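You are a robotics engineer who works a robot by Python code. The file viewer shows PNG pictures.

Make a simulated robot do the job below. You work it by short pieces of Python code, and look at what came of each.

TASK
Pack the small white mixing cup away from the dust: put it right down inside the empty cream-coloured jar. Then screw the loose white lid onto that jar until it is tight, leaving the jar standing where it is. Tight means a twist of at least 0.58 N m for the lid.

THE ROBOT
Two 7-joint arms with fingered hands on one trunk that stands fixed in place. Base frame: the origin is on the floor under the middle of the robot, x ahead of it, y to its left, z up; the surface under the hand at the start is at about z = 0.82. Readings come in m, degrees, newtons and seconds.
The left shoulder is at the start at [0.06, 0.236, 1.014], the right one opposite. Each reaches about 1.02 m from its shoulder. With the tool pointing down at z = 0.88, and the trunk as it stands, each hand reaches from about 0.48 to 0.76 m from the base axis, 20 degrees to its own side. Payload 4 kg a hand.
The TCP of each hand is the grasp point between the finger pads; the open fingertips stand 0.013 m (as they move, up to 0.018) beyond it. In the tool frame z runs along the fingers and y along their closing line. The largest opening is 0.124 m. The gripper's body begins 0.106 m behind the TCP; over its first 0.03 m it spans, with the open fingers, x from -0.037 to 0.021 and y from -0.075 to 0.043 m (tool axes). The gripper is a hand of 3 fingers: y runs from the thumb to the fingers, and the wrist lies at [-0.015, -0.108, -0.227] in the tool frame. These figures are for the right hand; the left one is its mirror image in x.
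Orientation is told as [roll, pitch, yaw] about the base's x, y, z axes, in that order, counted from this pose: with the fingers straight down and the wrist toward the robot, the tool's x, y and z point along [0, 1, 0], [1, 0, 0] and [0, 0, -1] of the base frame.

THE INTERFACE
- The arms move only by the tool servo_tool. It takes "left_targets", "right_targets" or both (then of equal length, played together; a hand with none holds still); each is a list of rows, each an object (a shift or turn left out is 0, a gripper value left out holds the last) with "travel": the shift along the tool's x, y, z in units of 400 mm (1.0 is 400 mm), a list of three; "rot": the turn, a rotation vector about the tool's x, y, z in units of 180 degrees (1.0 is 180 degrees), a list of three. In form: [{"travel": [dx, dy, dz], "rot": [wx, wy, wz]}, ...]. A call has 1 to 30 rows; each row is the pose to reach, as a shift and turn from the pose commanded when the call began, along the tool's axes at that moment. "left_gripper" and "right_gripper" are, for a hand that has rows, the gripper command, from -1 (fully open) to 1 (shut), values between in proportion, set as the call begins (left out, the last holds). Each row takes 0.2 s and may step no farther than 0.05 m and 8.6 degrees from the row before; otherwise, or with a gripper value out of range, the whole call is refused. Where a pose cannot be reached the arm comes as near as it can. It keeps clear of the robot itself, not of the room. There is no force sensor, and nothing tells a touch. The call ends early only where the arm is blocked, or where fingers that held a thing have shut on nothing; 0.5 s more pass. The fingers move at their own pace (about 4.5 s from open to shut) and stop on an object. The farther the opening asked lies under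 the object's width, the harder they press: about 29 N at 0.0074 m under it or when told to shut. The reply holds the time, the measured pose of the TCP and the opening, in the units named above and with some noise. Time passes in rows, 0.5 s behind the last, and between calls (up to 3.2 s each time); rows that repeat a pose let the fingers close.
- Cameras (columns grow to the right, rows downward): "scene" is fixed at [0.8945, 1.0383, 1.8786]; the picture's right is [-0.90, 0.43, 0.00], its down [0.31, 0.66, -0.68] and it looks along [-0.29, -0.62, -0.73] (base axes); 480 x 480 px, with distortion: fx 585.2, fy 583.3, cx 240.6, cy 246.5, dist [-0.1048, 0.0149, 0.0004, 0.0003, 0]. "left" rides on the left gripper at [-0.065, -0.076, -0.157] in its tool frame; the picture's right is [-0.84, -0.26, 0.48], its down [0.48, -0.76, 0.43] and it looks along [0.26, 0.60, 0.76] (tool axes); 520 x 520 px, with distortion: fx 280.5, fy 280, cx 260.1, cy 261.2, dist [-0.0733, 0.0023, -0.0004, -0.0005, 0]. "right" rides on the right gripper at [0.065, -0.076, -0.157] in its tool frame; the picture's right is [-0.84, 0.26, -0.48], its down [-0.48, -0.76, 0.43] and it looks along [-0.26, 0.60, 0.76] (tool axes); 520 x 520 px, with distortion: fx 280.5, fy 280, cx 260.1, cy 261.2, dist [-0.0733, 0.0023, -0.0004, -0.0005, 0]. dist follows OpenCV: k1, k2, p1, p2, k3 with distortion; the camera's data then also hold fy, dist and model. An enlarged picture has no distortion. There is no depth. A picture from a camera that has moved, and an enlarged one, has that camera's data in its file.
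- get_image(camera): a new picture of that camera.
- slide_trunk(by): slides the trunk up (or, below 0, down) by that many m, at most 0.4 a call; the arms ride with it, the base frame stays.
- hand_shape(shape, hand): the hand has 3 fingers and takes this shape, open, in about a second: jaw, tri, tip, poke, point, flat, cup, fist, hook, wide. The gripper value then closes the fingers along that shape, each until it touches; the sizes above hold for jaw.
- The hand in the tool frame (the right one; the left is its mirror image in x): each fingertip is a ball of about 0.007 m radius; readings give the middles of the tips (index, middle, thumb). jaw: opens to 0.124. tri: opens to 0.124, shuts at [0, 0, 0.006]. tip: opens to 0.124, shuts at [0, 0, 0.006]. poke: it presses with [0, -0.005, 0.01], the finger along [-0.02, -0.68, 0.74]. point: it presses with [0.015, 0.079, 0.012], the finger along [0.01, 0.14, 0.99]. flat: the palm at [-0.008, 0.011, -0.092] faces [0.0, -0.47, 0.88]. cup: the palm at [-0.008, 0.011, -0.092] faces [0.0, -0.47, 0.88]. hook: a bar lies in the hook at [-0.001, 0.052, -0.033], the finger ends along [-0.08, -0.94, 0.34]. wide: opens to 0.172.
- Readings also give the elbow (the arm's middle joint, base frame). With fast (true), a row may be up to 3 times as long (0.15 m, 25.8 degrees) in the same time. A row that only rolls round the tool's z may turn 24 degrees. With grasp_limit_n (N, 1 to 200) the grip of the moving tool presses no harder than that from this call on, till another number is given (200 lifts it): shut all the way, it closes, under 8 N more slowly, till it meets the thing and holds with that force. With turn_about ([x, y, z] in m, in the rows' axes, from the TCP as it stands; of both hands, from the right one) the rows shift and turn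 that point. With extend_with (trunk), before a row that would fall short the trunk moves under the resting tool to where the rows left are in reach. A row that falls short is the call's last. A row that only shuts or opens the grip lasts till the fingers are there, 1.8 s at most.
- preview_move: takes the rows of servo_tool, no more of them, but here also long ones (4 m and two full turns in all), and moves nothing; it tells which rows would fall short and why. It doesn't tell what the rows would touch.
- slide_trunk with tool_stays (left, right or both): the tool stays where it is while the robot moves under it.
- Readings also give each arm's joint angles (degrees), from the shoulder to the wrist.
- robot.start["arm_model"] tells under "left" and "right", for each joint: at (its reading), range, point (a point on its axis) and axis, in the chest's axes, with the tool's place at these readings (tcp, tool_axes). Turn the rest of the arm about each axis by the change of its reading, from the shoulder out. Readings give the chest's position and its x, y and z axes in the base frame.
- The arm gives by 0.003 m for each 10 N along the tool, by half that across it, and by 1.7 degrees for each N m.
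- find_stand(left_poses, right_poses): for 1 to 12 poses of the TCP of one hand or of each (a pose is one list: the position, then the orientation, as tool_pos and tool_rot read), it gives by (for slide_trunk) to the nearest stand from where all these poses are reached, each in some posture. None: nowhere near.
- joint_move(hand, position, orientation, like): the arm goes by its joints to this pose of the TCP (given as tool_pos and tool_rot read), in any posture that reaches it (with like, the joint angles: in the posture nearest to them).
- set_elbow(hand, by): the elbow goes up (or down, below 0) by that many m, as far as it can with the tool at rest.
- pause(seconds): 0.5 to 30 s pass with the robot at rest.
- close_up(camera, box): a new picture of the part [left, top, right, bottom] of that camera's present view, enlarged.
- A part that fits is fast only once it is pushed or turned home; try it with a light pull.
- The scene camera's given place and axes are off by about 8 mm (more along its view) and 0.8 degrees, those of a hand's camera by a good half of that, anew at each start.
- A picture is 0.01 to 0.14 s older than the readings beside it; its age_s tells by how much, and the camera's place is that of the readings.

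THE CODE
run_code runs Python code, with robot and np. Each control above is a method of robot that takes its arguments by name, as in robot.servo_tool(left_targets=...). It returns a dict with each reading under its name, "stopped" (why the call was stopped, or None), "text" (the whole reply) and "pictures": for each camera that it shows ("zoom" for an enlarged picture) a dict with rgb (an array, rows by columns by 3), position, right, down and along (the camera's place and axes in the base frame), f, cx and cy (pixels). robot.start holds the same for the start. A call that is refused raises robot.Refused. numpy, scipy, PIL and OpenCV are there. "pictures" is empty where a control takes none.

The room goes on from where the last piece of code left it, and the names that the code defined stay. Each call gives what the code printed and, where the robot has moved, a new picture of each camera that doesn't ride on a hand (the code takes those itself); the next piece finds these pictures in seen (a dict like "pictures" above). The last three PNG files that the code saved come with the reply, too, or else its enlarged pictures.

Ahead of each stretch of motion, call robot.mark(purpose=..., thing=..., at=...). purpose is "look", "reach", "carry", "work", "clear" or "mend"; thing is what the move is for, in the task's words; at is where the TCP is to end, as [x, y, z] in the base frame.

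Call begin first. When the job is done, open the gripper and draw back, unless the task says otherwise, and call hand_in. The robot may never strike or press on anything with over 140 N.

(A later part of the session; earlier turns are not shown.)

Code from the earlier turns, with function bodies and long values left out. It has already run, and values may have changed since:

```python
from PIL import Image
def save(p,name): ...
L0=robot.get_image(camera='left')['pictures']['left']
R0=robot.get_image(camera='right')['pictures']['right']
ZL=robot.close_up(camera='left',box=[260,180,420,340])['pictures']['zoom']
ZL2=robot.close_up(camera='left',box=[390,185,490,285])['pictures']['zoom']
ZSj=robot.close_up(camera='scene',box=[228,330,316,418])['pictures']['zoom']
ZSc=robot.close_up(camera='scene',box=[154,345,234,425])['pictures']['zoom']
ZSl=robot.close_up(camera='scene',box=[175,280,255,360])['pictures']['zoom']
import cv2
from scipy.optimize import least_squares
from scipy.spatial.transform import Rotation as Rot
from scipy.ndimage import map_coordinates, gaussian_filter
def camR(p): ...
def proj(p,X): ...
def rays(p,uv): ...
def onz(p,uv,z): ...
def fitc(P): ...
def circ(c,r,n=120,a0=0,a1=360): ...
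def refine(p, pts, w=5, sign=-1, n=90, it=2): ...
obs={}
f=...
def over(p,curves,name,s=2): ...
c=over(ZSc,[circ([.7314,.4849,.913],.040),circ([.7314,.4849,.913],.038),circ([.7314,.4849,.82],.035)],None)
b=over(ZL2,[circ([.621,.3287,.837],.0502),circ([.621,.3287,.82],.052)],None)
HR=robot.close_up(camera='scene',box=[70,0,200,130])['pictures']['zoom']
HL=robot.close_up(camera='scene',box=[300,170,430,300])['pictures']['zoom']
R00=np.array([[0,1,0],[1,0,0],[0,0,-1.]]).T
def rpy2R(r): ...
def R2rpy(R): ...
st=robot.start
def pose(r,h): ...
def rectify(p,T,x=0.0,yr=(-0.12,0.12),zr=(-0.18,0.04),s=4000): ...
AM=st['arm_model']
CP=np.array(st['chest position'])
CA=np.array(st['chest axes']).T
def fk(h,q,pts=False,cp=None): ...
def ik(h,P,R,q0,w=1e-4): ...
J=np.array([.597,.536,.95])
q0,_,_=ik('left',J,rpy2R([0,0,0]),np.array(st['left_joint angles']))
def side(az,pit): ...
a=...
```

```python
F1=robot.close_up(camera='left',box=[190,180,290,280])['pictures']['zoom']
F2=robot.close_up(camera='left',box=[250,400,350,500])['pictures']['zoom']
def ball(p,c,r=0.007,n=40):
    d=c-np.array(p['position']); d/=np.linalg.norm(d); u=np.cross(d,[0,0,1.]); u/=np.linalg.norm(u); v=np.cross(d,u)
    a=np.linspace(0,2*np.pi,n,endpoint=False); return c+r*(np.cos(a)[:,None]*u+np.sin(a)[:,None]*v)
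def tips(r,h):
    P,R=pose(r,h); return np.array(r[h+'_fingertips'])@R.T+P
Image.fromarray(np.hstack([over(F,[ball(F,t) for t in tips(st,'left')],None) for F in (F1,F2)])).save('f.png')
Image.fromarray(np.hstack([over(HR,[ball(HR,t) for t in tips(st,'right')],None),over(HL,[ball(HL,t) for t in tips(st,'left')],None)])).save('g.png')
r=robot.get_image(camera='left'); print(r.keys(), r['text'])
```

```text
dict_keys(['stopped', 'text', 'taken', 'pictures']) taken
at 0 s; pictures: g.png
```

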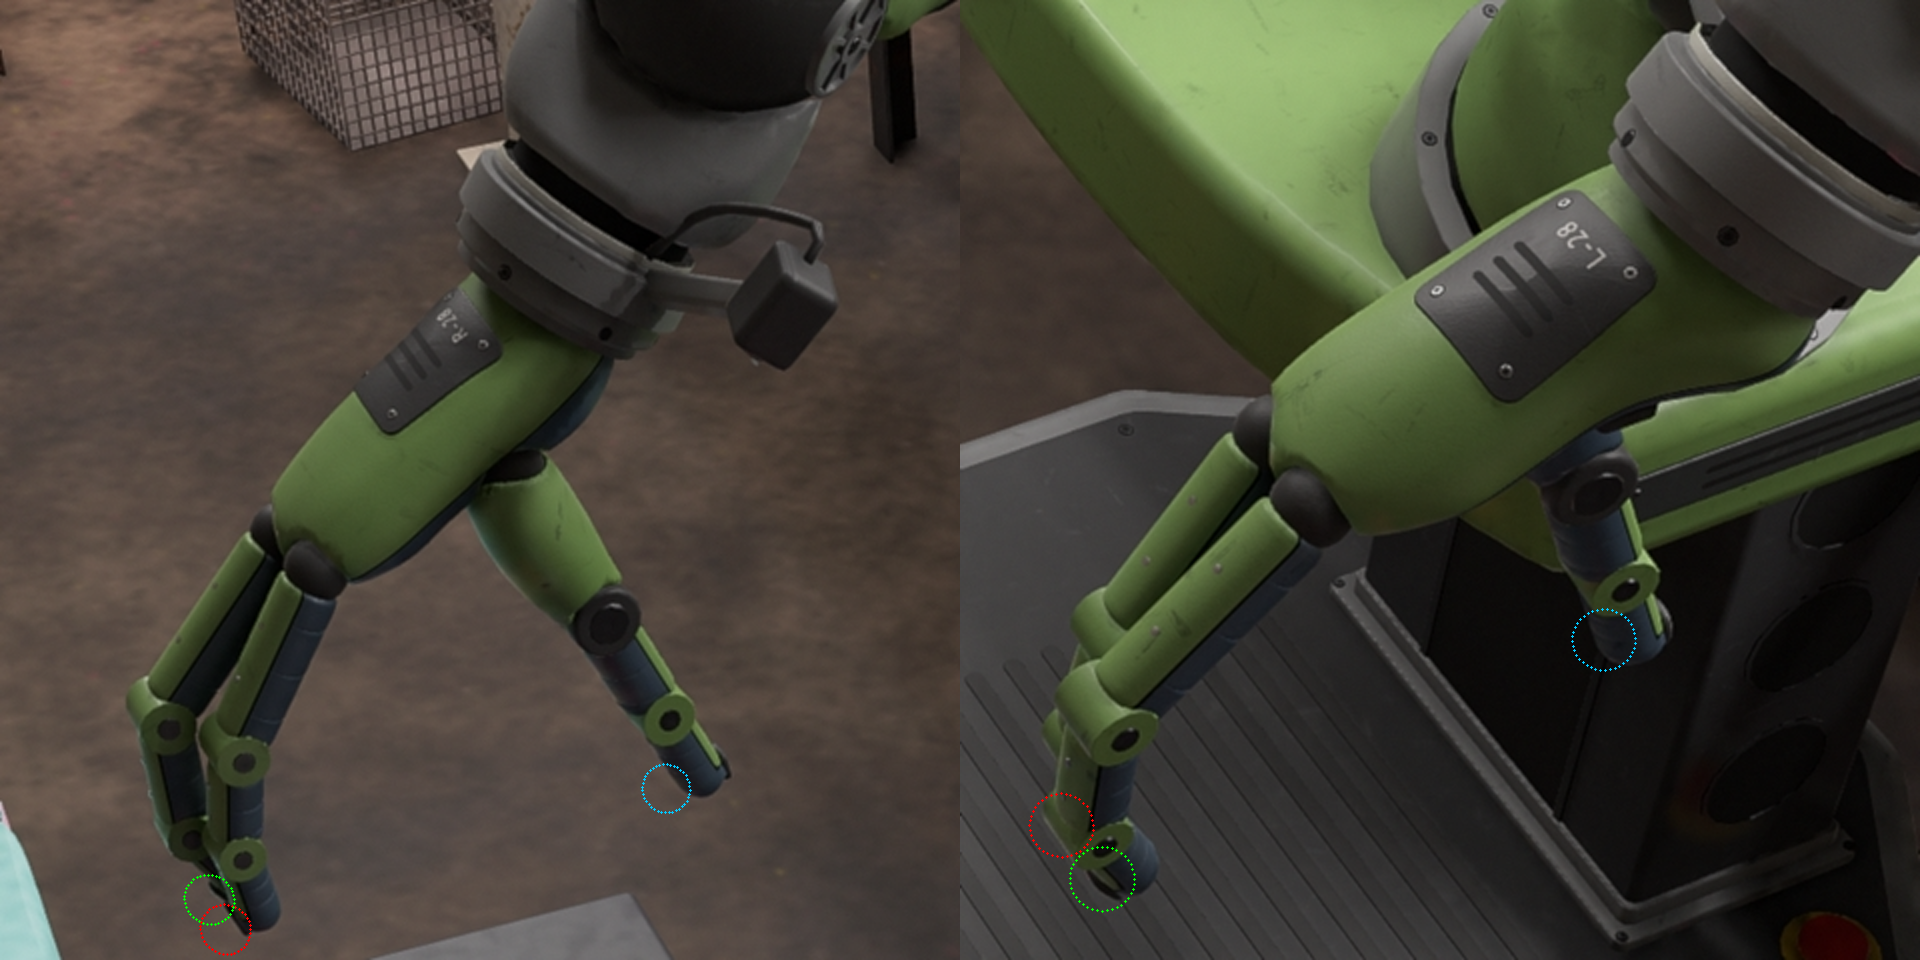

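View /workdir/runs/start0/f.png

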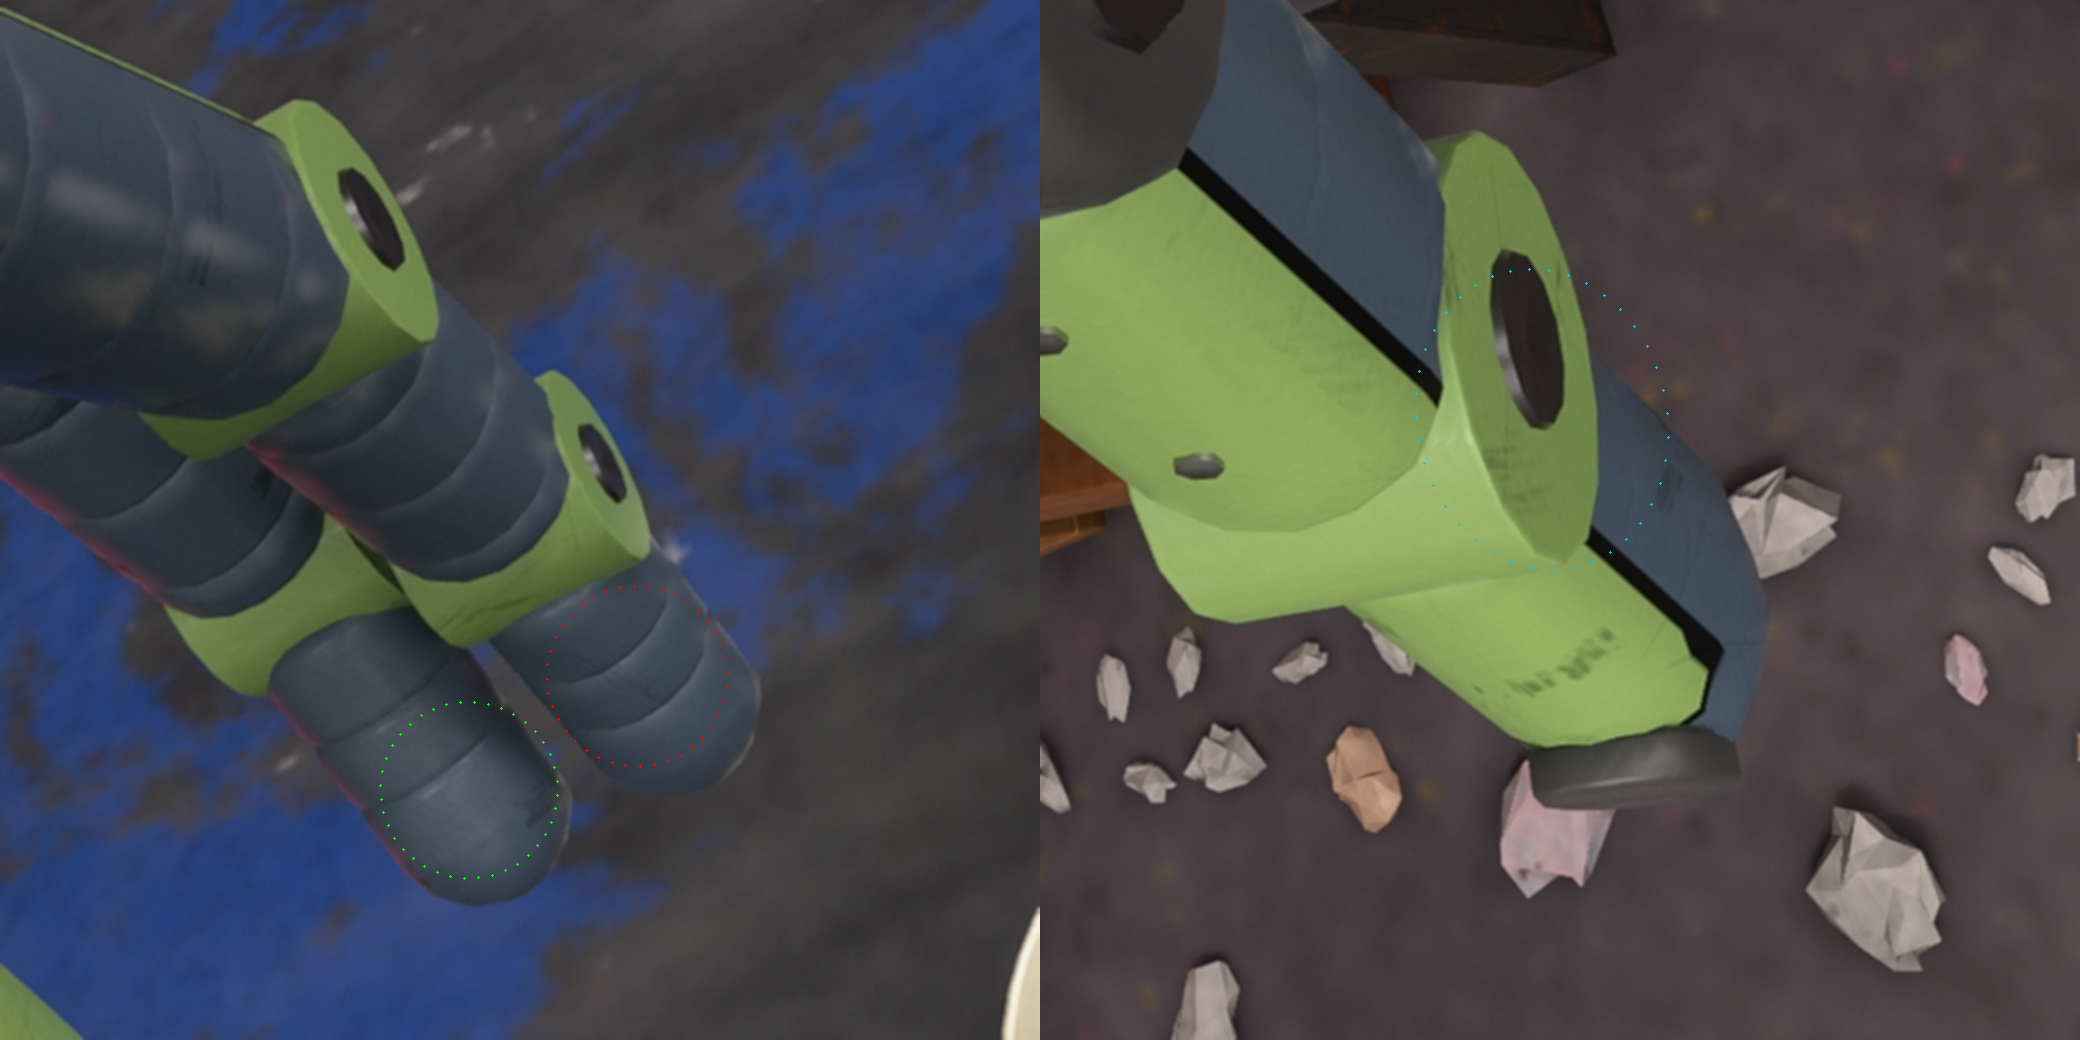

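```python
ZRr=robot.close_up(camera='right',box=[70,205,180,315])['pictures']['zoom']
ZLr=robot.close_up(camera='left',box=[420,45,520,145])['pictures']['zoom']
ZSr=robot.close_up(camera='scene',box=[72,228,152,308])['pictures']['zoom']
Image.fromarray(np.hstack([np.asarray(p['rgb'])[:480] for p in (ZRr,ZLr,ZSr)]).astype(np.uint8)).save('red.png')
CAL={'scene':np.zeros(6),'left':np.zeros(6),'right':np.zeros(6)}
def cal(p,cam,c=None):
    c=CAL[cam] if c is None else c
    q=dict(p); R=camR(p); q['position']=np.array(p['position'])+R.T@c[:3]
    R2=Rot.from_rotvec(c[3:]).as_matrix()@R; q['right'],q['down'],q['along']=R2; return q
EO=[('jar','scene',*obs['jar'][0]),('jar','left',*obs['jar'][1]),('cup','scene',*obs['cup'][0]),('cup','left',*obs['cup'][1]),('lid','scene',*obs['lid'][0]),('lid','left',*obs['lid'][1])]
tl=tips(st,'left'); tr=tips(st,'right')
h=lambda u,v:np.array([(u+.5)/2-.5,(v+.5)/2-.5])
PO=[('left',F1,tl[0],h(664,699),.0006),('left',F1,tl[1],h(478,812),.0006),('left',F2,tl[2],h(1632-1040,603),.001),
    ('scene',HR,tr[2],h(700,772),.0007),('scene',HR,tr[0],h(255,906),.0007),('scene',HL,tl[2],h(1632-960,633),.0007),('scene',HL,tl[1],h(1126-960,863),.0007)]
OBJ={'jar':np.array([.5935,.536,.95,.0484]),'cup':np.array([.731,.485,.913,.04]),'lid':np.array([.621,.3285,.837,.05])}
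def bundle(verbose=True):
    cams=list(CAL); names=list(OBJ); 
    def f(x):
        C={c:x[6*i:6*i+6] for i,c in enumerate(cams)}; O={n:x[18+4*i:22+4*i] for i,n in enumerate(names)}; res=[]
        for n,c,p,uv in EO:
            P=onz(cal(p,c,C[c]),uv,O[n][2]); res.append((np.linalg.norm(P[:,:2]-O[n][:2],axis=1)-O[n][3])/(0.0002*np.sqrt(len(uv))))
        for c,p,X,uv,s in PO:
            q=cal(p,c,C[c]); res.append(np.cross(rays(q,uv)[0],X-q['position'])/s)
        for c in cams:
            k=1 if c=='scene' else .6
            res.append(C[c]/(k*np.array([.005,.005,.01,.008,.008,.008])))
        f.parts=res
        return np.concatenate(res)
    x0=np.r_[np.concatenate([CAL[c] for c in cams]),np.concatenate([OBJ[n] for n in names])]
    s=least_squares(f,x0,x_scale=.001,diff_step=None); sd=np.sqrt(np.diag(np.linalg.inv(s.jac.T@s.jac))); f(s.x)
    for i,c in enumerate(cams): CAL[c]=s.x[6*i:6*i+6]; print(c,CAL[c],sd[6*i:6*i+6])
    for i,n in enumerate(names): OBJ[n]=s.x[18+4*i:22+4*i]; print(n,OBJ[n],sd[18+4*i:22+4*i])
    print('res',np.round([np.linalg.norm(r) for r in f.parts],1))
bundle()
```

```text
scene [-0.0037  0.0027 -0.001   0.0013  0.0026  0.0085] [0.0032 0.003  0.0022 0.0029 0.0029 0.0016]
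left [-0.003  -0.0014  0.0103 -0.0043 -0.0045  0.0041] [0.0008 0.0008 0.0012 0.0028 0.0034 0.0029]
right [-0.  0. -0.  0. -0. -0.] [0.003  0.003  0.006  0.0048 0.0048 0.0048]
jar [0.5996 0.5372 0.9488 0.048 ] [0.0007 0.0006 0.0012 0.0002]
cup [0.7374 0.4872 0.9108 0.0401] [0.0009 0.0009 0.0017 0.0002]
lid [0.6289 0.3304 0.8353 0.05  ] [0.001  0.0014 0.0024 0.0002]
res [0.5 0.5 0.6 0.7 0.7 0.7 0.4 0.9 1.2 1.3 0.9 0.9 0.8 1.5 2.6 0. ]
at 0 s; pictures: red.png
```

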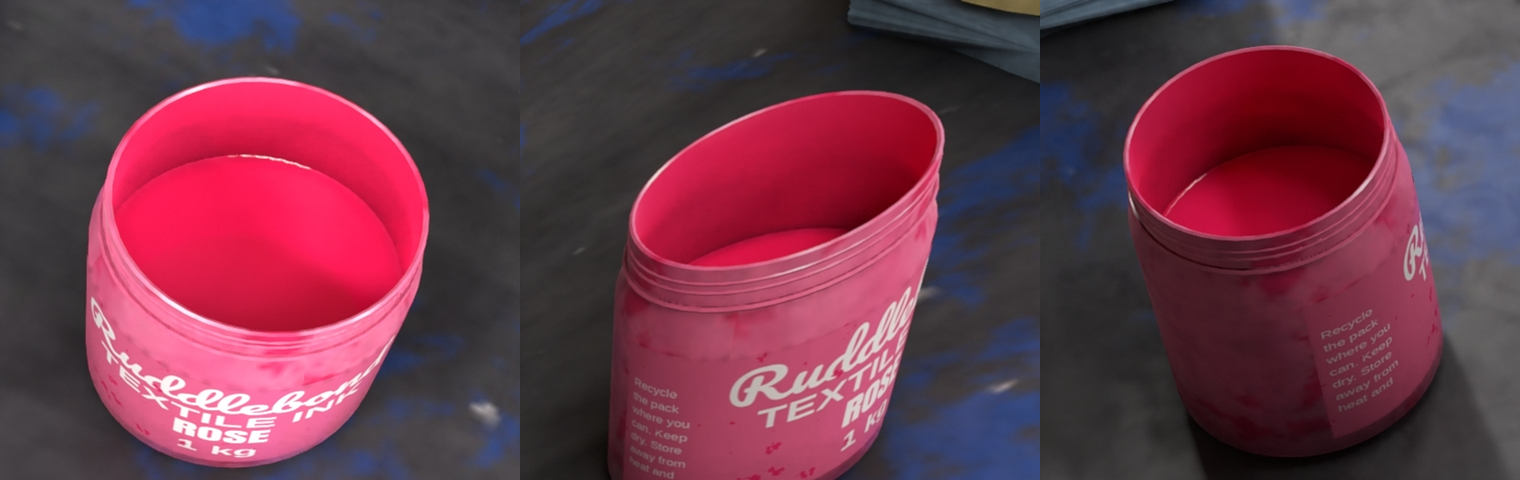

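```python
from scipy.spatial.transform import Slerp
from scipy.interpolate import CubicSpline, PchipInterpolator
CMD={'left':pose(st,'left'),'right':pose(st,'right')}
LAST=st; LOG=[]
def rows(hh,path):
    P0,R0=CMD[hh]
    return [{'travel':(R0.T@(P-P0)/0.4).tolist(),'rot':(Rot.from_matrix(R0.T@R).as_rotvec()/np.pi).tolist()} for P,R in path]
def ease(n): 
    t=np.arange(1,n+1)/n; return 0.35*t+0.65*(3*t*t-2*t**3)
def bez(pts,s):
    p=[np.array(x,float) for x in pts]
    while len(p)>1: p=[a*(1-s)+b*s for a,b in zip(p[:-1],p[1:])]
    return p[0]
def path(hh,P,R=None,n=10,via=(),start=None,lin=False):
    P0,R0=CMD[hh] if start is None else start; R=R0 if R is None else R
    sl=Slerp([0,1],Rot.from_matrix([R0,R])); ss=np.arange(1,n+1)/n if lin else ease(n)
    return [(bez([P0,*via,P],s),sl(min(s,1)).as_matrix()) for s in ss]
def steps(hh,pa):
    a=[CMD[hh]]+pa
    return max(np.linalg.norm(x[0]-y[0]) for x,y in zip(a,a[1:])),max(np.degrees(Rot.from_matrix(x[1].T@y[1]).magnitude()) for x,y in zip(a,a[1:]))
def gv(w,mx=0.124): return float(np.clip(1-2*w/mx,-1,1))
def show(r,hs=('left',)):
    print('t',r.get('clock'),'stopped',r['stopped'])
    for hh in hs:
        print(hh,'pos',r[hh+'_tool_pos'],'cmd',CMD[hh][0],'rot',r[hh+'_tool_rot'],'cmd',np.round(R2rpy(CMD[hh][1]),1),'w',r[hh+'_gripper_width'])
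        print('   tips',r[hh+'_fingertips'],'q',r[hh+'_joint angles'])
def go(left=None,right=None,lg=None,rg=None,**kw):
    global LAST
    a=dict(kw)
    if left: a['left_targets']=rows('left',left)
    if right: a['right_targets']=rows('right',right)
    if lg is not None: a['left_gripper']=lg
    if rg is not None: a['right_gripper']=rg
    r=robot.servo_tool(**a); LAST=r
    for hh,pa in (('left',left),('right',right)):
        if pa: CMD[hh]=pa[-1] if not r['stopped'] else pose(r,hh)
    LOG.append((dict(CMD),r))
    show(r,[hh for hh,pa in (('left',left),('right',right)) if pa])
    if r['stopped']: print(r['text'])
    return r
tgt=np.array([0.731,0.487,0.95])
pa=path('left',tgt,rpy2R([0,0,0]),n=16,via=[[0.70,0.495,1.10]])
print(steps('left',pa)); print(robot.preview_move(left_targets=rows('left',pa))['text'])
robot.mark(purpose='reach',thing='small white mixing cup',at=[0.731,0.487,0.87])
r=robot.hand_shape(shape='tip',hand='left'); show(r)
r=go(left=pa,lg=gv(0.014))
print(r['text'], r['pictures'].keys())
```

```text
(np.float64(0.030745988134421292), np.float64(0.018446467111266983))
every row is in reach
left fingertips at the last pose, as now bent (base frame): [[0.799, 0.478, 0.947], [0.799, 0.495, 0.947], [0.661, 0.486, 0.95]]
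t 0.9 stopped None
left pos [0.4629, 0.5549, 1.1569] cmd [0.4621 0.5551 1.1561] rot [-0.2, 0.1, 0.1] cmd [-0.2  0.1  0. ] w 0.1226
   tips [[-0.0005, 0.0686, 0.0046], [0.0077, -0.0081, -0.0552], [-0.0005, -0.0693, 0.0017]] q [24.0, -8.8, -6.9, 94.8, 4.3, 52.8, -39.3]
t 5.4 stopped None
left pos [0.7303, 0.4859, 0.9522] cmd [0.731 0.487 0.95 ] rot [0.3, 0.1, 0.2] cmd [0. 0. 0.] w 0.0133
   tips [[-0.0014, 0.0152, 0.0056], [0.0092, -0.0073, -0.0567], [-0.002, -0.0131, 0.0076]] q [16.9, 29.0, -2.6, 79.7, -5.5, 30.0, -21.9]
clock: 5.4
left_tool_pos: [0.7303, 0.4859, 0.9522]
left_tool_rot: [0.3, 0.1, 0.2]
left_gripper_width: 0.0133
left_shape: tip
left_fingertips: [[-0.0014, 0.0152, 0.0056], [0.0092, -0.0073, -0.0567], [-0.002, -0.0131, 0.0076]]
left_joint angles: [16.9, 29.0, -2.6, 79.7, -5.5, 30.0, -21.9]
left_elbow: [0.2767, 0.4109, 1.2985]
right_tool_pos: [0.6681, 0.0161, 1.1886]
right_tool_rot: [-0.2, 0.1, 0.0]
right_gripper_width: 0.1239
right_shape: jaw
right_fingertips: [[0.0082, 0.0692, 0.0048], [-0.0092, 0.0692, 0.0055], [-0.0006, -0.0686, 0.0016]]
right_joint angles: [-31.9, 31.8, 6.6, 67.3, -43.8, 65.3, 43.5]
right_elbow: [0.2613, -0.2216, 1.3572]
left joints allow a turn about the tool's z of: [80.0, -130.0]
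trunk travel left (down, up): [-0.377, 0.213]
chest position: [0.0024, 0.0018, 1.0125]
chest axes: [[1.0, 0.0, -0.0023], [0.0, 1.0, -0.001], [0.0023, 0.001, 1.0]] dict_keys([])
at 5 s; pictures: scene
```

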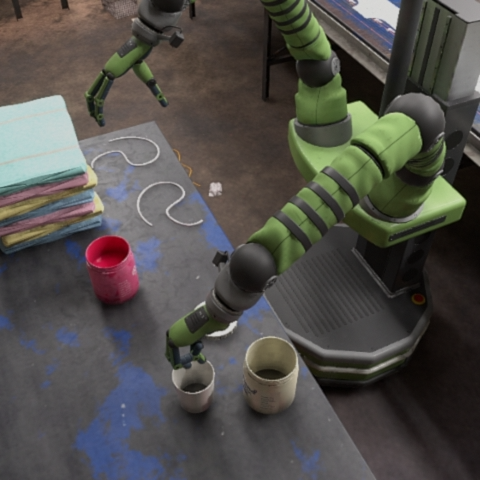

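```python
H1=robot.close_up(camera='scene',box=[150,305,230,385])['pictures']['zoom']
L1=robot.get_image(camera='left')['pictures']['left']
def tool_from_cam(p,hh='left'):
    # tool pose of the readings that go with this picture
    ref=L0 if hh=='left' else R0; P0,Rr=pose(st,hh)
    Rc=camR(ref)@Rr; pc=Rr.T@(np.array(ref['position'])-P0)
    R=Rot.from_matrix(camR(p).T@Rc).as_matrix(); return np.array(p['position'])-R@pc,R
T1=tool_from_cam(L1); print(T1[0],R2rpy(T1[1]))
tp=np.array(LAST['left_fingertips'])@T1[1].T+T1[0]
q=cal(H1,'scene'); over(q,[ball(q,t) for t in tp],'h1.png')
Image.fromarray(rectify(q,T1,yr=(-.08,.08),zr=(-.14,.03),s=6000)).save('h1r.png')
q=cal(L1,'left'); over(q,[circ(o[:3],o[3]) for o in OBJ.values()]+[ball(q,t) for t in tp],'l1.png')
```

```text
[0.7313 0.4875 0.9509] [0.0708 0.0159 0.0201]
at 5 s; pictures: h1.png, h1r.png, l1.png
```

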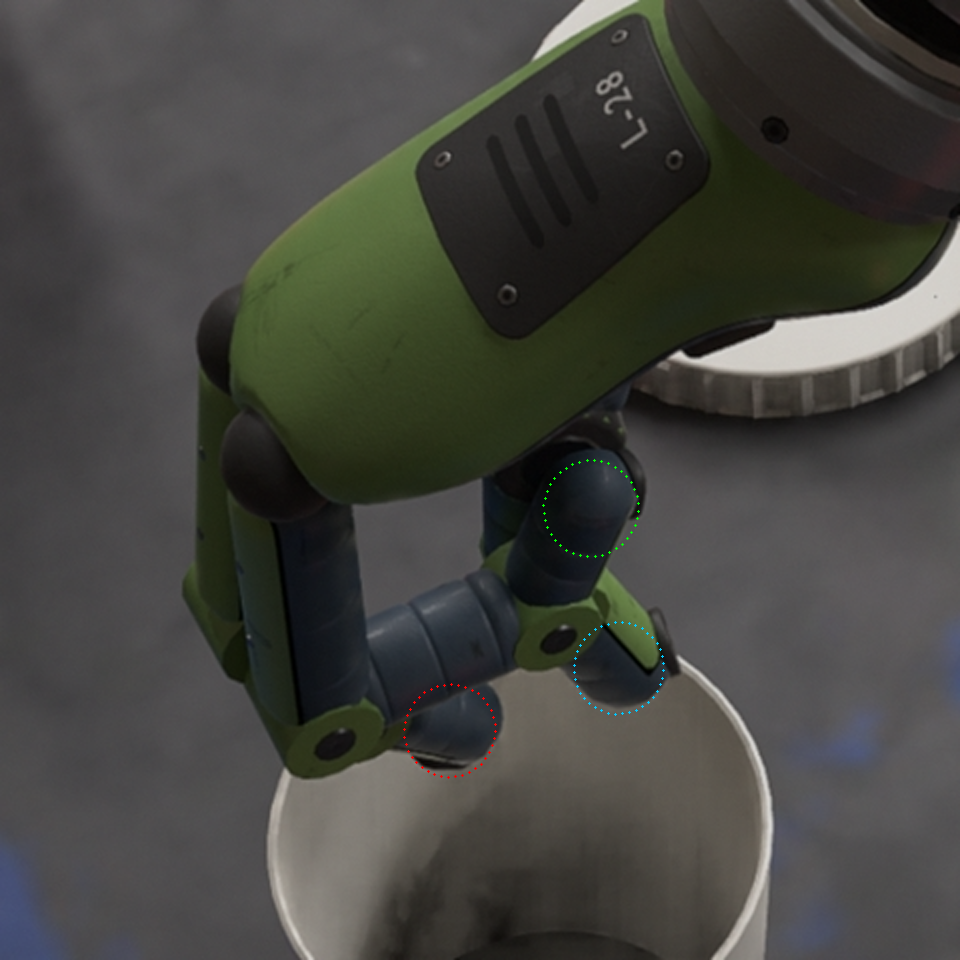

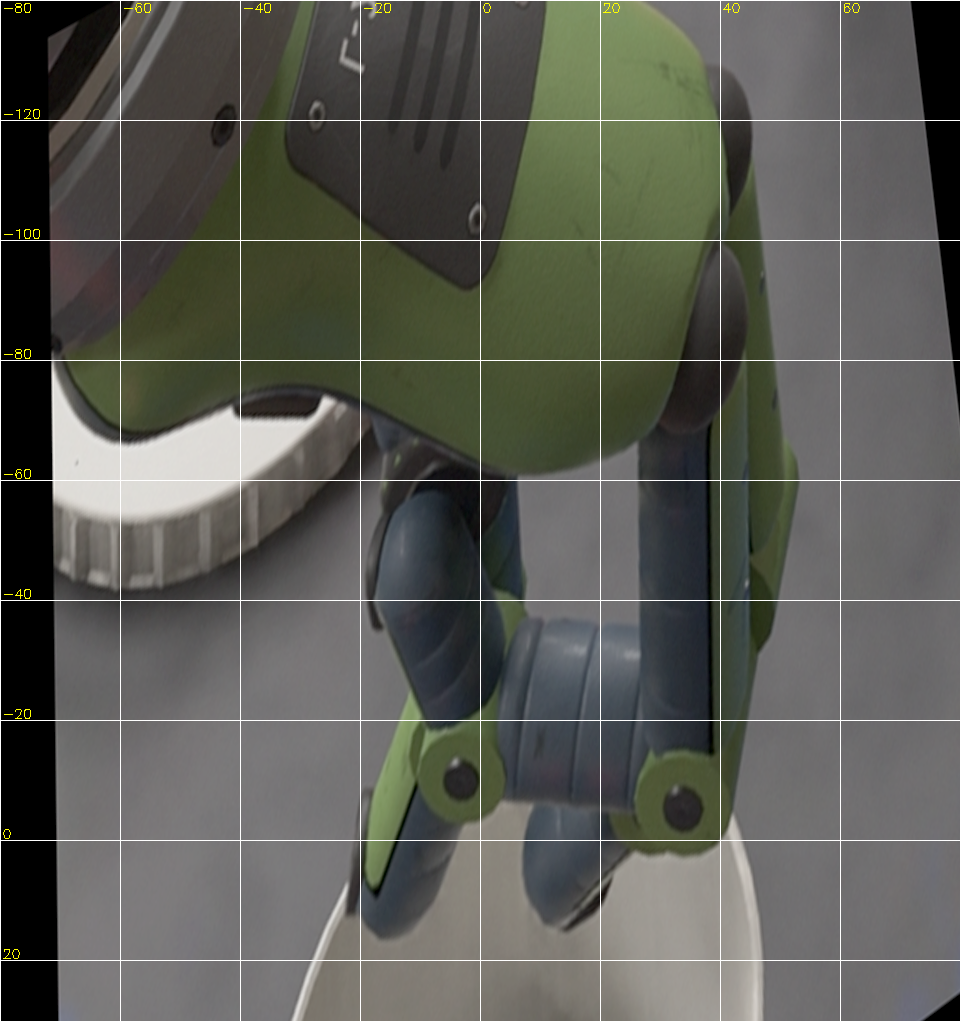

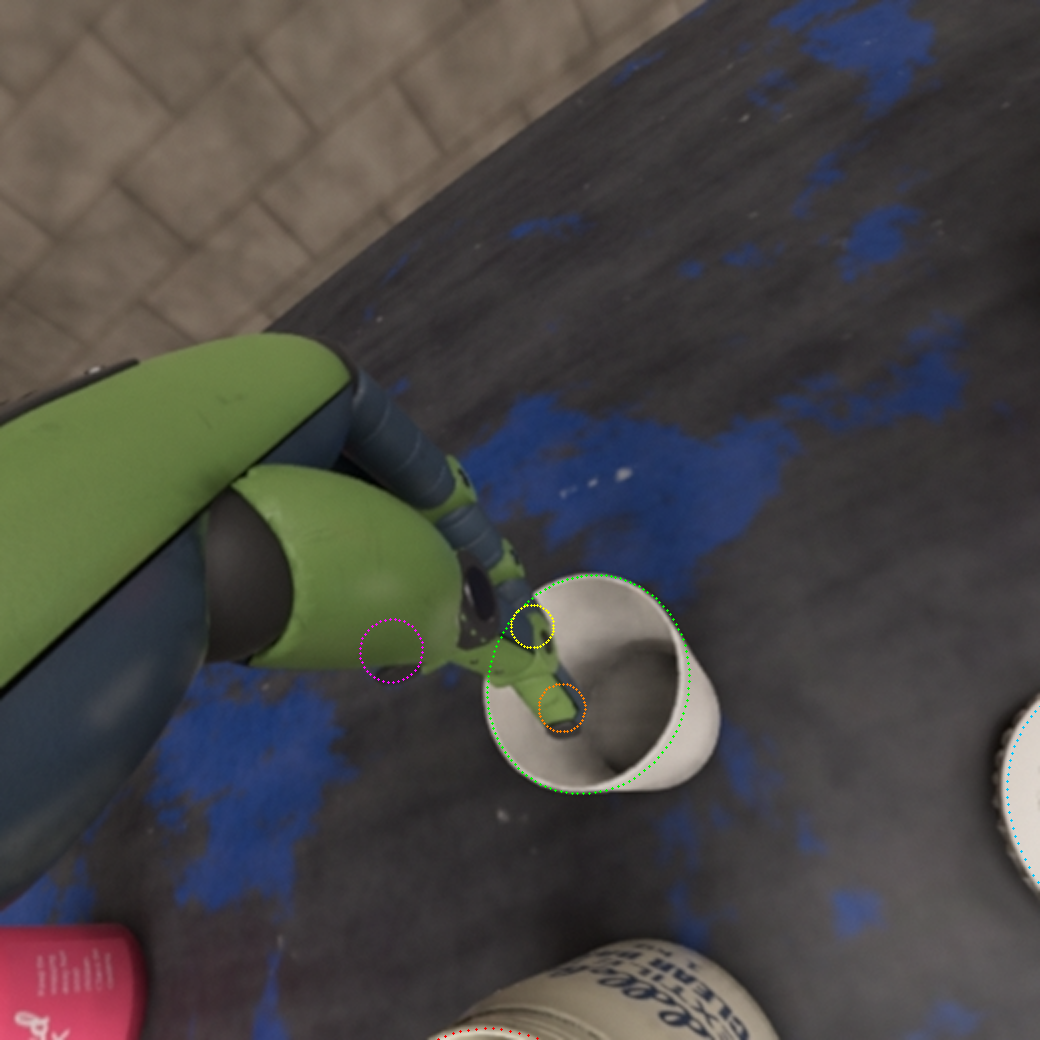

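```python
print('red2 base',onz(cal(L1,'left'),[(72,490),(60,465),(65,515)],.825))
ZC1=robot.close_up(camera='left',box=[225,270,375,420])['pictures']['zoom']
ZF1=robot.close_up(camera='left',box=[130,170,340,380])['pictures']['zoom']
q=cal(ZC1,'left'); over(q,[circ(OBJ['cup'][:3],OBJ['cup'][3])]+[ball(q,t) for t in tp],'zc1.png')
over(ZF1,[],'zf1.png')
over(L0,[],'l0b.png',s=3)
```

```text
red2 base [[0.698  0.8808 0.825 ]
 [0.7354 0.9151 0.825 ]
 [0.6696 0.8956 0.825 ]]
at 5 s; pictures: zc1.png, zf1.png, l0b.png
```

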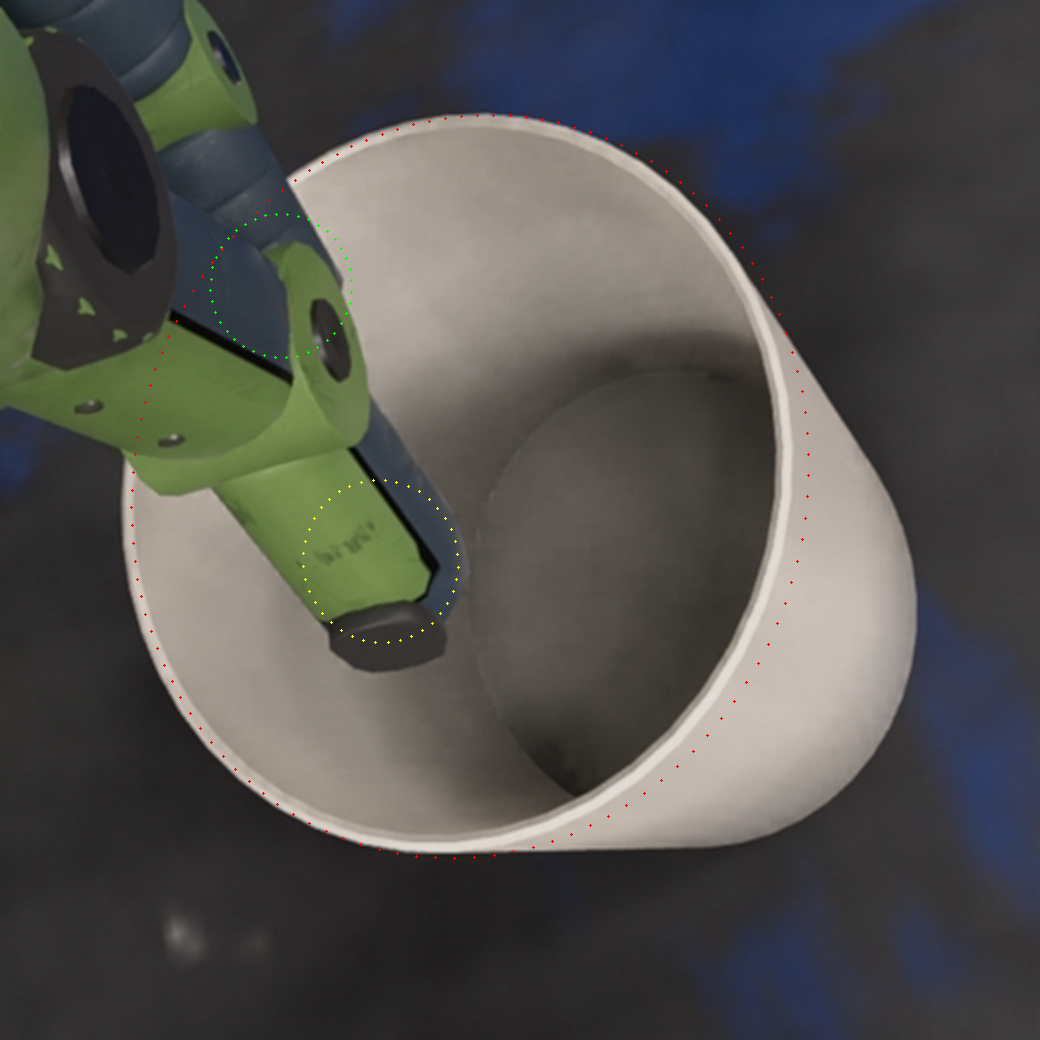

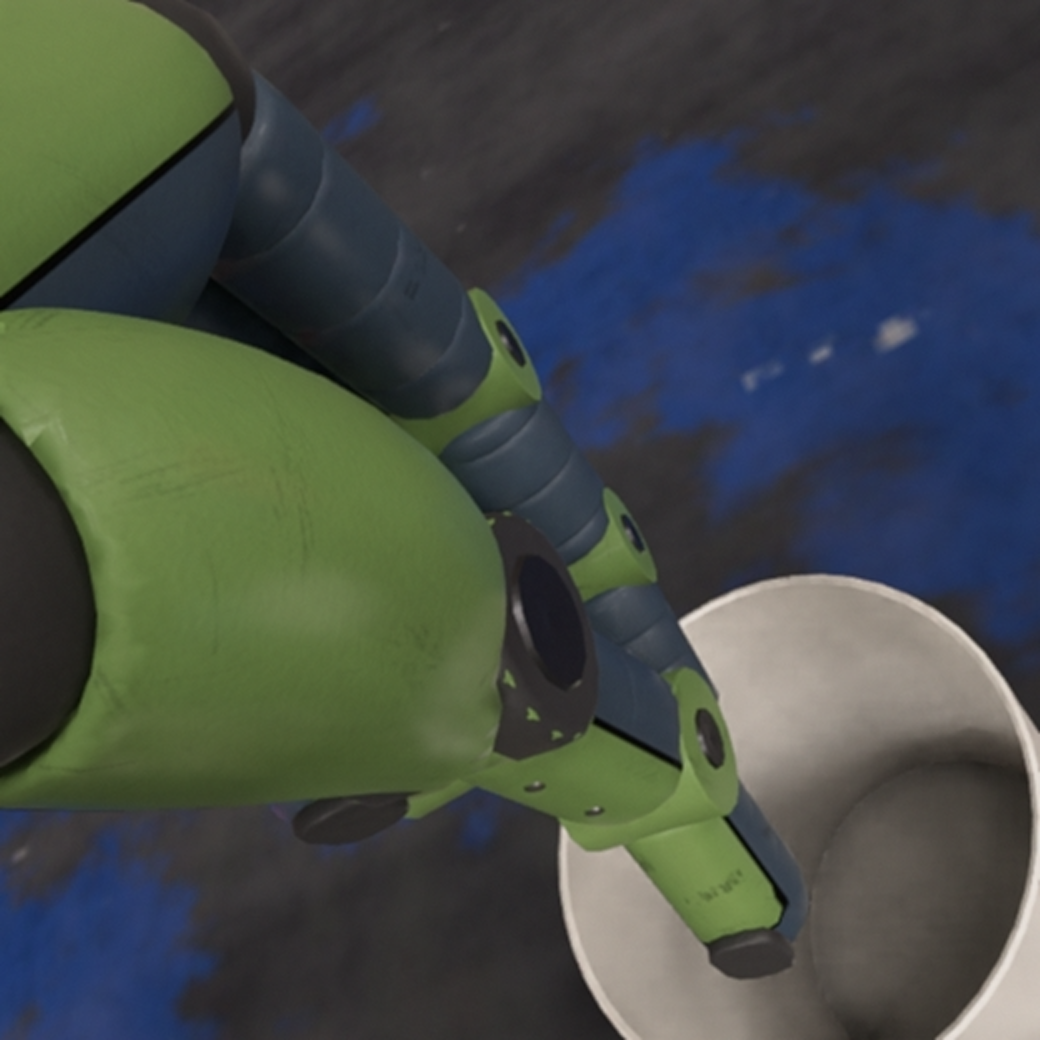

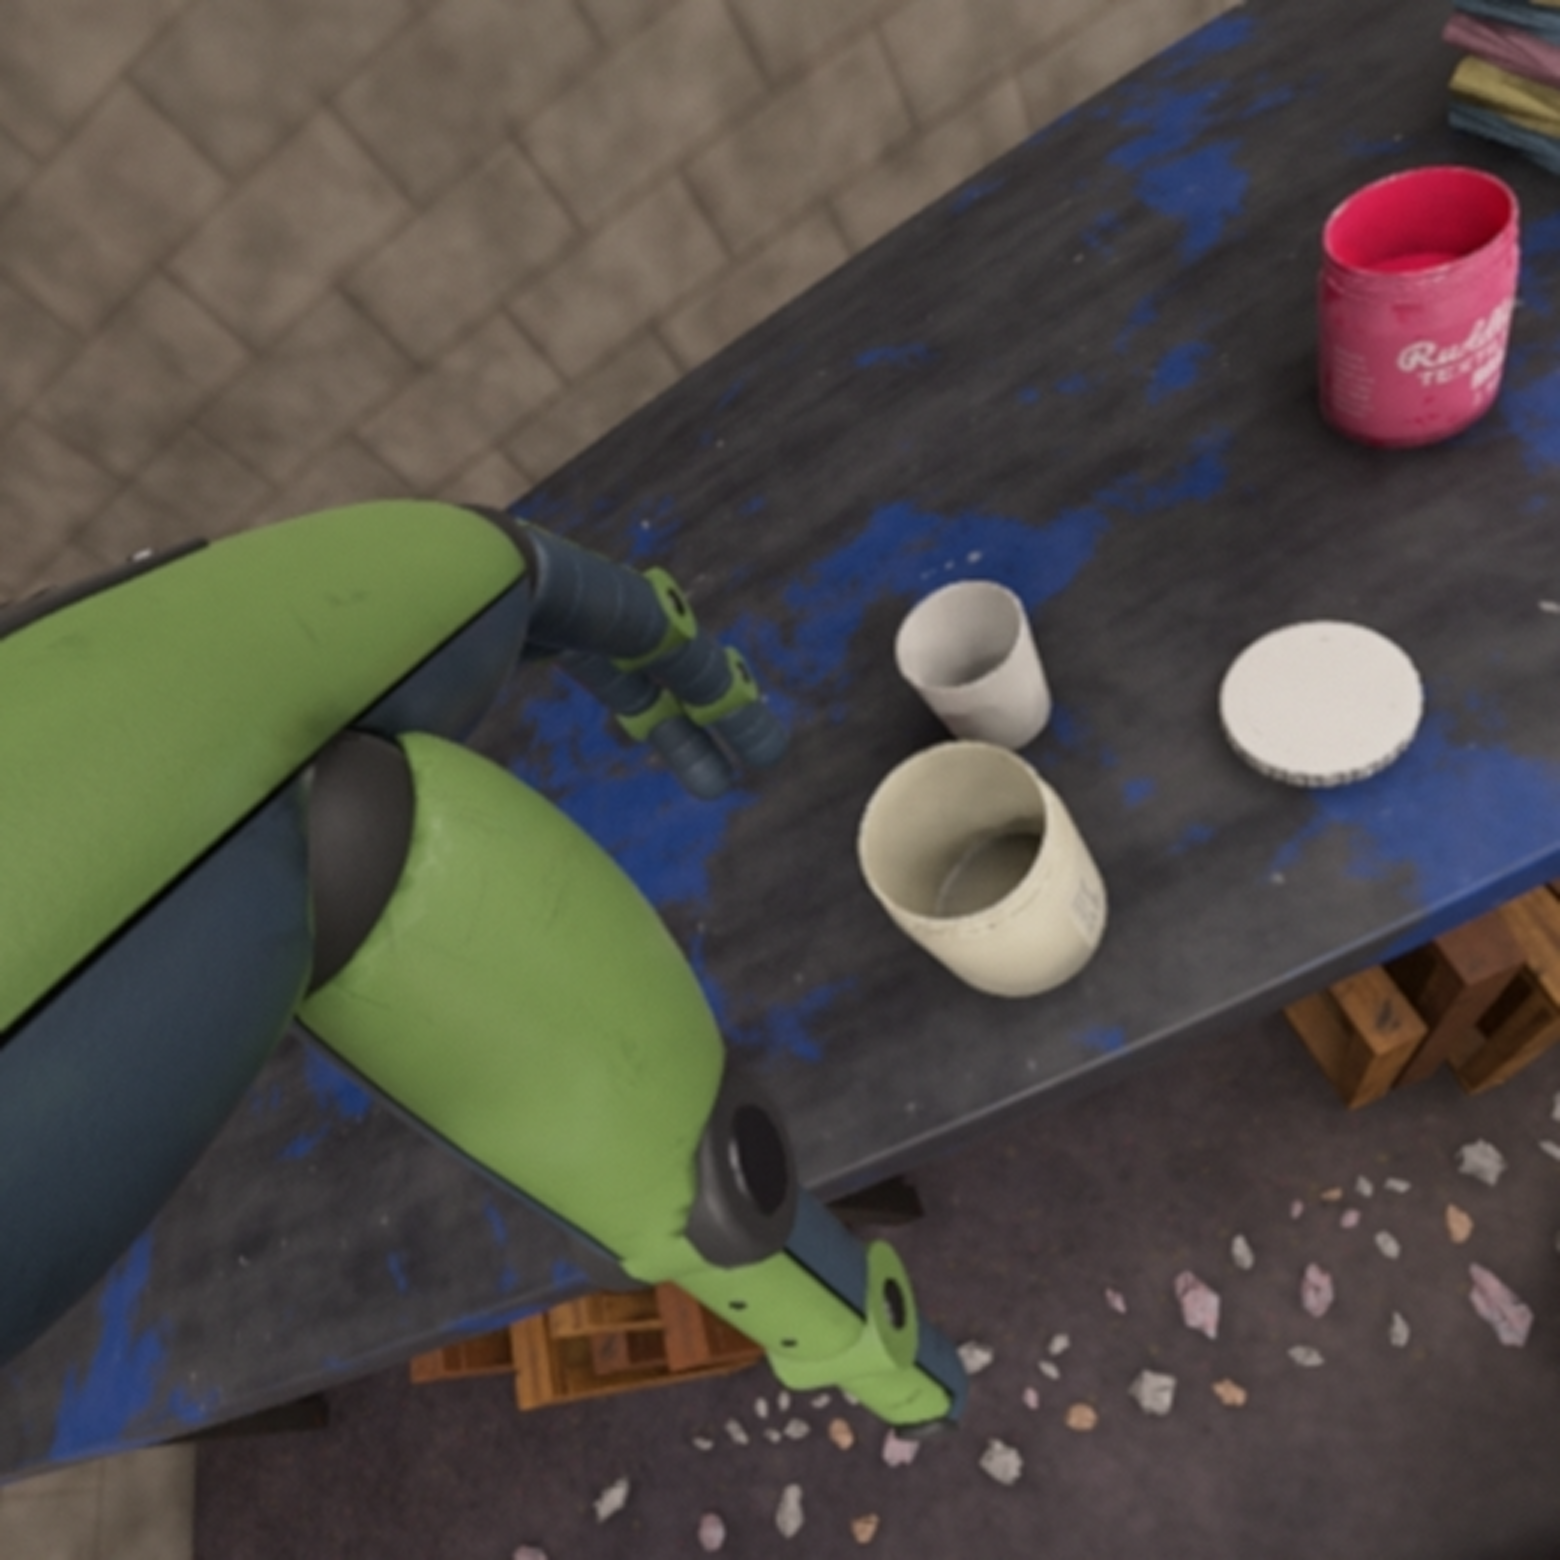

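```python
def edge_circle(p,cam,o,a0=0,a1=360,n=80,w=6,sign=-1,mask=None,it=3):
    # find the outer edge of a level circle; returns image points and the fitted circle
    q=cal(p,cam); g=gaussian_filter(np.asarray(p['rgb']).astype(float).mean(2),0.8); o=np.array(o,float); Hh,Ww=g.shape
    for k in range(it):
        E=proj(q,circ(o[:3],o[3],n,a0,a1)); Tn=proj(q,circ(o[:3],o[3],n,a0+.1,a1+.1))-E; N=np.c_[Tn[:,1],-Tn[:,0]]; N/=np.linalg.norm(N,axis=1)[:,None]
        N*=np.sign((N*(E-proj(q,o[:3]))).sum(1))[:,None]
        s=np.arange(-w,w+.01,.2); out=[]
        for e,nn in zip(E,N):
            if not(w<e[0]<Ww-w and w<e[1]<Hh-w) or (mask and not mask(e)): continue
            c=e+s[:,None]*nn; v=map_coordinates(g,[c[:,1],c[:,0]],order=1); d=sign*np.gradient(gaussian_filter(v,2)); out.append(c[d.argmax()])
        out=np.array(out); P=onz(q,out,o[2])
        sol=least_squares(lambda x:np.linalg.norm(P[:,:2]-x[:2],axis=1)-x[2],o[[0,1,3]],loss='cauchy',f_scale=.0002)
        o[[0,1,3]]=sol.x; keep=np.abs(sol.fun)<.0004; w=max(2.5,w/2)
    return out[keep],o
pts=np.array([h(*u) for u in [(290,178),(380,129),(480,114),(570,127),(650,166),(720,232),(770,325),(793,440),(786,550),(745,665),(680,750),(590,815),(450,852),(330,831),(230,769),(160,675),(125,560),(123,480)]])
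c=fitc(onz(cal(ZC1,'left'),pts,.9108)); print(c)
uv,o=edge_circle(ZC1,'left',[c[0],c[1],.9108,c[2]],w=3,mask=lambda e:not(e[0]<150 and e[1]<230)); print(len(uv),o)
EO.append(('cup','left',ZC1,uv))
PO+= [('scene',H1,tp[0],h(457,723),.0007),('scene',H1,tp[2],h(622,662),.0007),('left',ZC1,tp[2],h(390,570),.001)]
bundle()
def tray(p,cam,uv,T,mir=False):
    q=cal(p,cam); o=T[1].T@(q['position']-T[0]); d=T[1].T@rays(q,uv)[0]
    m=np.array([-1 if mir else 1,1,1]); return o*m,d*m
def tri(rs):
    A=sum(np.eye(3)-np.outer(d,d) for o,d in rs); b=sum((np.eye(3)-np.outer(d,d))@o for o,d in rs); X=np.linalg.solve(A,b)
    return X,[round(np.linalg.norm(np.cross(d,X-o)),4) for o,d in rs]
TL=pose(st,'left'); TR=pose(st,'right')
for n,a,(pp,b) in [('iPIP',(244,762),(F1,h(372,218))),('iDIP',(243,860),(F1,h(604,462))),('tMCP',(609,624),(L0,np.array([762,1158])/3-1/3)),('tIP',(670,719),(F2,h(488,338)))]:
    print(n,tri([tray(HR,'scene',h(*a),TR,True),tray(pp,'left',b,TL)]))
for n,a,b in [('iMCP',(316,570),(303,428)),('mMCP',(278,535),(348,505))]:
    print(n,tri([tray(HR,'scene',h(*a),TR,True),tray(HL,'scene',h(*b),TL)]))
for n,b in [('iPIP',(511,343)),('iDIP',(632,532)),('tMCP',(552,622)),('tIP',(710,738))]:
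    o,d=tray(ZF1,'left',h(*b),T1); print(n,[o+d*(x-o[0])/d[0] for x in (-.012,-.015,-.018,-.021)])
for n,b in [('mPIP',(335,743)),('mDIP',(560,637))]:
    o,d=tray(H1,'scene',h(*b),T1); print(n,[o+d*(x-o[0])/d[0] for x in (.016,.019,.022)])
o,d=tray(HR,'scene',h(510,470),TR,True); print('tCMC',[o+d*(x-o[0])/d[0] for x in (-.005,-.01,-.015)])
```

```text
(np.float64(0.738118464727851), np.float64(0.48821652743661315), np.float64(0.04006527417464429), np.float64(0.00014285191138230604))
66 [0.7383 0.4884 0.9108 0.04  ]
scene [-0.0048  0.0007 -0.0032  0.0035  0.0018  0.0079] [0.003  0.0024 0.0014 0.0021 0.0027 0.0011]
left [-0.0023 -0.0015  0.0102 -0.0047 -0.0004  0.0045] [0.0005 0.0006 0.0009 0.0018 0.0014 0.0022]
right [-0.  0. -0.  0.  0. -0.] [0.003  0.003  0.006  0.0048 0.0048 0.0048]
jar [0.6004 0.538  0.9489 0.0481] [0.0004 0.0004 0.0007 0.0002]
cup [0.7384 0.4883 0.9112 0.0401] [0.0004 0.0004 0.0007 0.0001]
lid [0.6298 0.3317 0.8358 0.05  ] [0.0006 0.0008 0.0011 0.0002]
res [0.5 0.5 0.6 1.  0.7 0.7 0.7 0.3 1.4 1.3 1.4 1.4 1.4 0.5 0.9 0.2 1.2 1.5 2.4 0. ]
iPIP (array([-0.0185,  0.0667, -0.0489]), [np.float64(0.0002), np.float64(0.0002)])
iDIP (array([-0.0167,  0.0721, -0.0172]), [np.float64(0.0002), np.float64(0.0002)])
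tMCP (array([-0.015 , -0.0431, -0.0621]), [np.float64(0.0008), np.float64(0.0008)])
tIP (array([-0.0108, -0.059 , -0.0247]), [np.float64(0.0006), np.float64(0.0006)])
iMCP (array([-0.013 ,  0.0365, -0.0982]), [np.float64(0.0), np.float64(0.0)])
mMCP (array([ 0.0096,  0.0402, -0.098 ]), [np.float64(0.0006), np.float64(0.0006)])
iPIP [array([-0.012 ,  0.0447, -0.0396]), array([-0.015 ,  0.0379, -0.0463]), array([-0.018 ,  0.0311, -0.053 ]), array([-0.021 ,  0.0243, -0.0597])]
iDIP [array([-0.012 ,  0.0258, -0.0189]), array([-0.015 ,  0.0201, -0.0268]), array([-0.018 ,  0.0144, -0.0348]), array([-0.021 ,  0.0088, -0.0427])]
tMCP [array([-0.012 ,  0.0005, -0.0475]), array([-0.015 , -0.0036, -0.0537]), array([-0.018 , -0.0078, -0.06  ]), array([-0.021 , -0.012 , -0.0662])]
tIP [array([-0.012 , -0.002 , -0.0144]), array([-0.015 , -0.006 , -0.0226]), array([-0.018 , -0.01  , -0.0308]), array([-0.021, -0.014, -0.039])]
mPIP [array([ 0.016 ,  0.0384, -0.0315]), array([ 0.019 ,  0.0391, -0.0366]), array([ 0.022 ,  0.0398, -0.0416])]
mDIP [array([ 0.016 ,  0.0021, -0.0364]), array([ 0.019 ,  0.003 , -0.0413]), array([ 0.022 ,  0.004 , -0.0463])]
tCMC [array([-0.005 , -0.0227, -0.11  ]), array([-0.01  , -0.0214, -0.1128]), array([-0.015 , -0.0202, -0.1157])]
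at 5 s; pictures: none, as the robot has not moved
```

```python
from scipy.optimize import fsolve, brentq
def chain(base,L,tip,ratio,sg):
    def pts(x):
        a=np.array([x[0],x[0]-x[1],x[0]-x[1]*(1+ratio)]); return np.vstack([base,base+np.cumsum(np.c_[np.sin(a),np.cos(a)]*np.array(L)[:,None],0)])
    x=least_squares(lambda x:pts(x)[-1]-tip,[.2,.4]).x; return pts(x)
def model(w):
    I=chain(np.array([.0365,-.098]),[.0578,.032,.0228],np.array([w/2+.0075,.0055]),.7,1)
    Tm=chain(np.array([-.022,-.111]),[.053,.0406,.0286],np.array([-w/2-.0065,.0076]),2.0,1)
    I=np.c_[[-.013,-.004,-.002,-.001],I]; Tm=np.c_[[-.008,-.007,-.005,-.002],Tm]
    M=np.array([[.0096,.040,-.098],[.009,.039,-.035],[.009,.003,-.037],[.009,-.007,-.0567]])
    return I,Tm,M
def spheres(mod):
    S=[]
    for k,(C,rr) in enumerate(zip(mod,[[(.008,.008),(.0075,.007),(.007,.007)],[(.014,.0105),(.0085,.008),(.008,.0072)],[(.008,.008),(.0075,.007),(.007,.007)]])):
        for i in range(3):
            for t in np.linspace(0,1,25): S.append([*(C[i]*(1-t)+C[i+1]*t),rr[i][0]*(1-t)+rr[i][1]*t,k*3+i])
    return np.array(S)
def gaps(S,T,top,r0,taper):
    X=S[:,:3]@T[1].T+T[0]-top; rho=np.linalg.norm(X[:,:2],axis=1); dz=X[:,2]
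    g=np.where(dz<0,r0+dz*taper-rho,np.sign(r0-rho+dz)*np.hypot(r0-rho,dz))-S[:,3]
    return np.array([g[S[:,4]==k].min() for k in range(9)])
print(*model(.014)[:2],sep='\n'); print(*model(.042)[:2],sep='\n')
C=OBJ['cup'][:3]
for phi in (12,15,17,19,21):
  for dep in (.028,.033):
    def f(x):
        g=gaps(spheres(model(x[0])),(C+[x[1],.003,-dep],rpy2R([0,-phi,0])),C,.0386,.068); f.g=g; return [g[:3].min(),g[3:6].min()]
    x=least_squares(f,[.04,-.004],diff_step=.01).x; f(x); S=spheres(model(x[0]))
    dd=[d for d in np.arange(0,.04,.001) if gaps(S,(C+[x[1]+.004,.003,-dep-d],rpy2R([0,-phi,0])),C,.0464,0).min()>0]
    print(phi,dep,x,np.round(f.g*1000,1),'max depth',max(dd))
```

```text
[[-0.013   0.0365 -0.098 ]
 [-0.004   0.0427 -0.0405]
 [-0.002   0.0302 -0.0111]
 [-0.001   0.0145  0.0055]]
[[-0.008  -0.022  -0.111 ]
 [-0.007  -0.0075 -0.06  ]
 [-0.005  -0.0044 -0.0195]
 [-0.002  -0.0135  0.0076]]
[[-0.013   0.0365 -0.098 ]
 [-0.004   0.0526 -0.0425]
 [-0.002   0.0432 -0.0119]
 [-0.001   0.0285  0.0055]]
[[-0.008  -0.022  -0.111 ]
 [-0.007  -0.0134 -0.0587]
 [-0.005  -0.015  -0.0181]
 [-0.002  -0.0275  0.0076]]
12 0.028 [ 0.0354 -0.0065] [15.9  0.   0.6 17.9  5.1 -0.  10.4 10.9 16.5] max depth 0.039
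12 0.033 [ 0.0342 -0.0068] [11.  -0.   1.  13.3  4.2  0.   7.   7.5 13.7] max depth 0.038
15 0.028 [ 0.038  -0.0059] [18.6  0.   0.  15.7  3.1  0.  12.5 13.  15.3] max depth 0.034
15 0.033 [ 0.0372 -0.0059] [13.7 -0.   0.  11.   2.   0.   8.9  9.4 12.3] max depth 0.03
17 0.028 [ 0.0395 -0.0056] [20.4 -0.  -0.  14.3  1.6  0.  13.9 14.4 14.3] max depth 0.029
17 0.033 [ 0.0388 -0.0056] [15.6 -0.  -0.   9.4  0.5  0.  10.4 10.9 11.1] max depth 0.024
19 0.028 [ 0.0411 -0.0053] [22.3 -0.  -0.  12.8  0.1 -0.  15.3 14.3 13.3] max depth 0.024
19 0.033 [ 0.0386 -0.0046] [17.  -0.  -0.   8.3  0.   1.6 11.4 11.9 10.3] max depth 0.021
21 0.028 [ 0.0407 -0.0041] [23.6  0.   0.  11.7 -0.   1.9 16.2 14.1 12.7] max depth 0.022
21 0.033 [ 0.0377 -0.0033] [18.3  0.   0.   7.2  0.   3.8 12.1 12.6  9.7] max depth 0.019
at 5 s; pictures: none, as the robot has not moved
```

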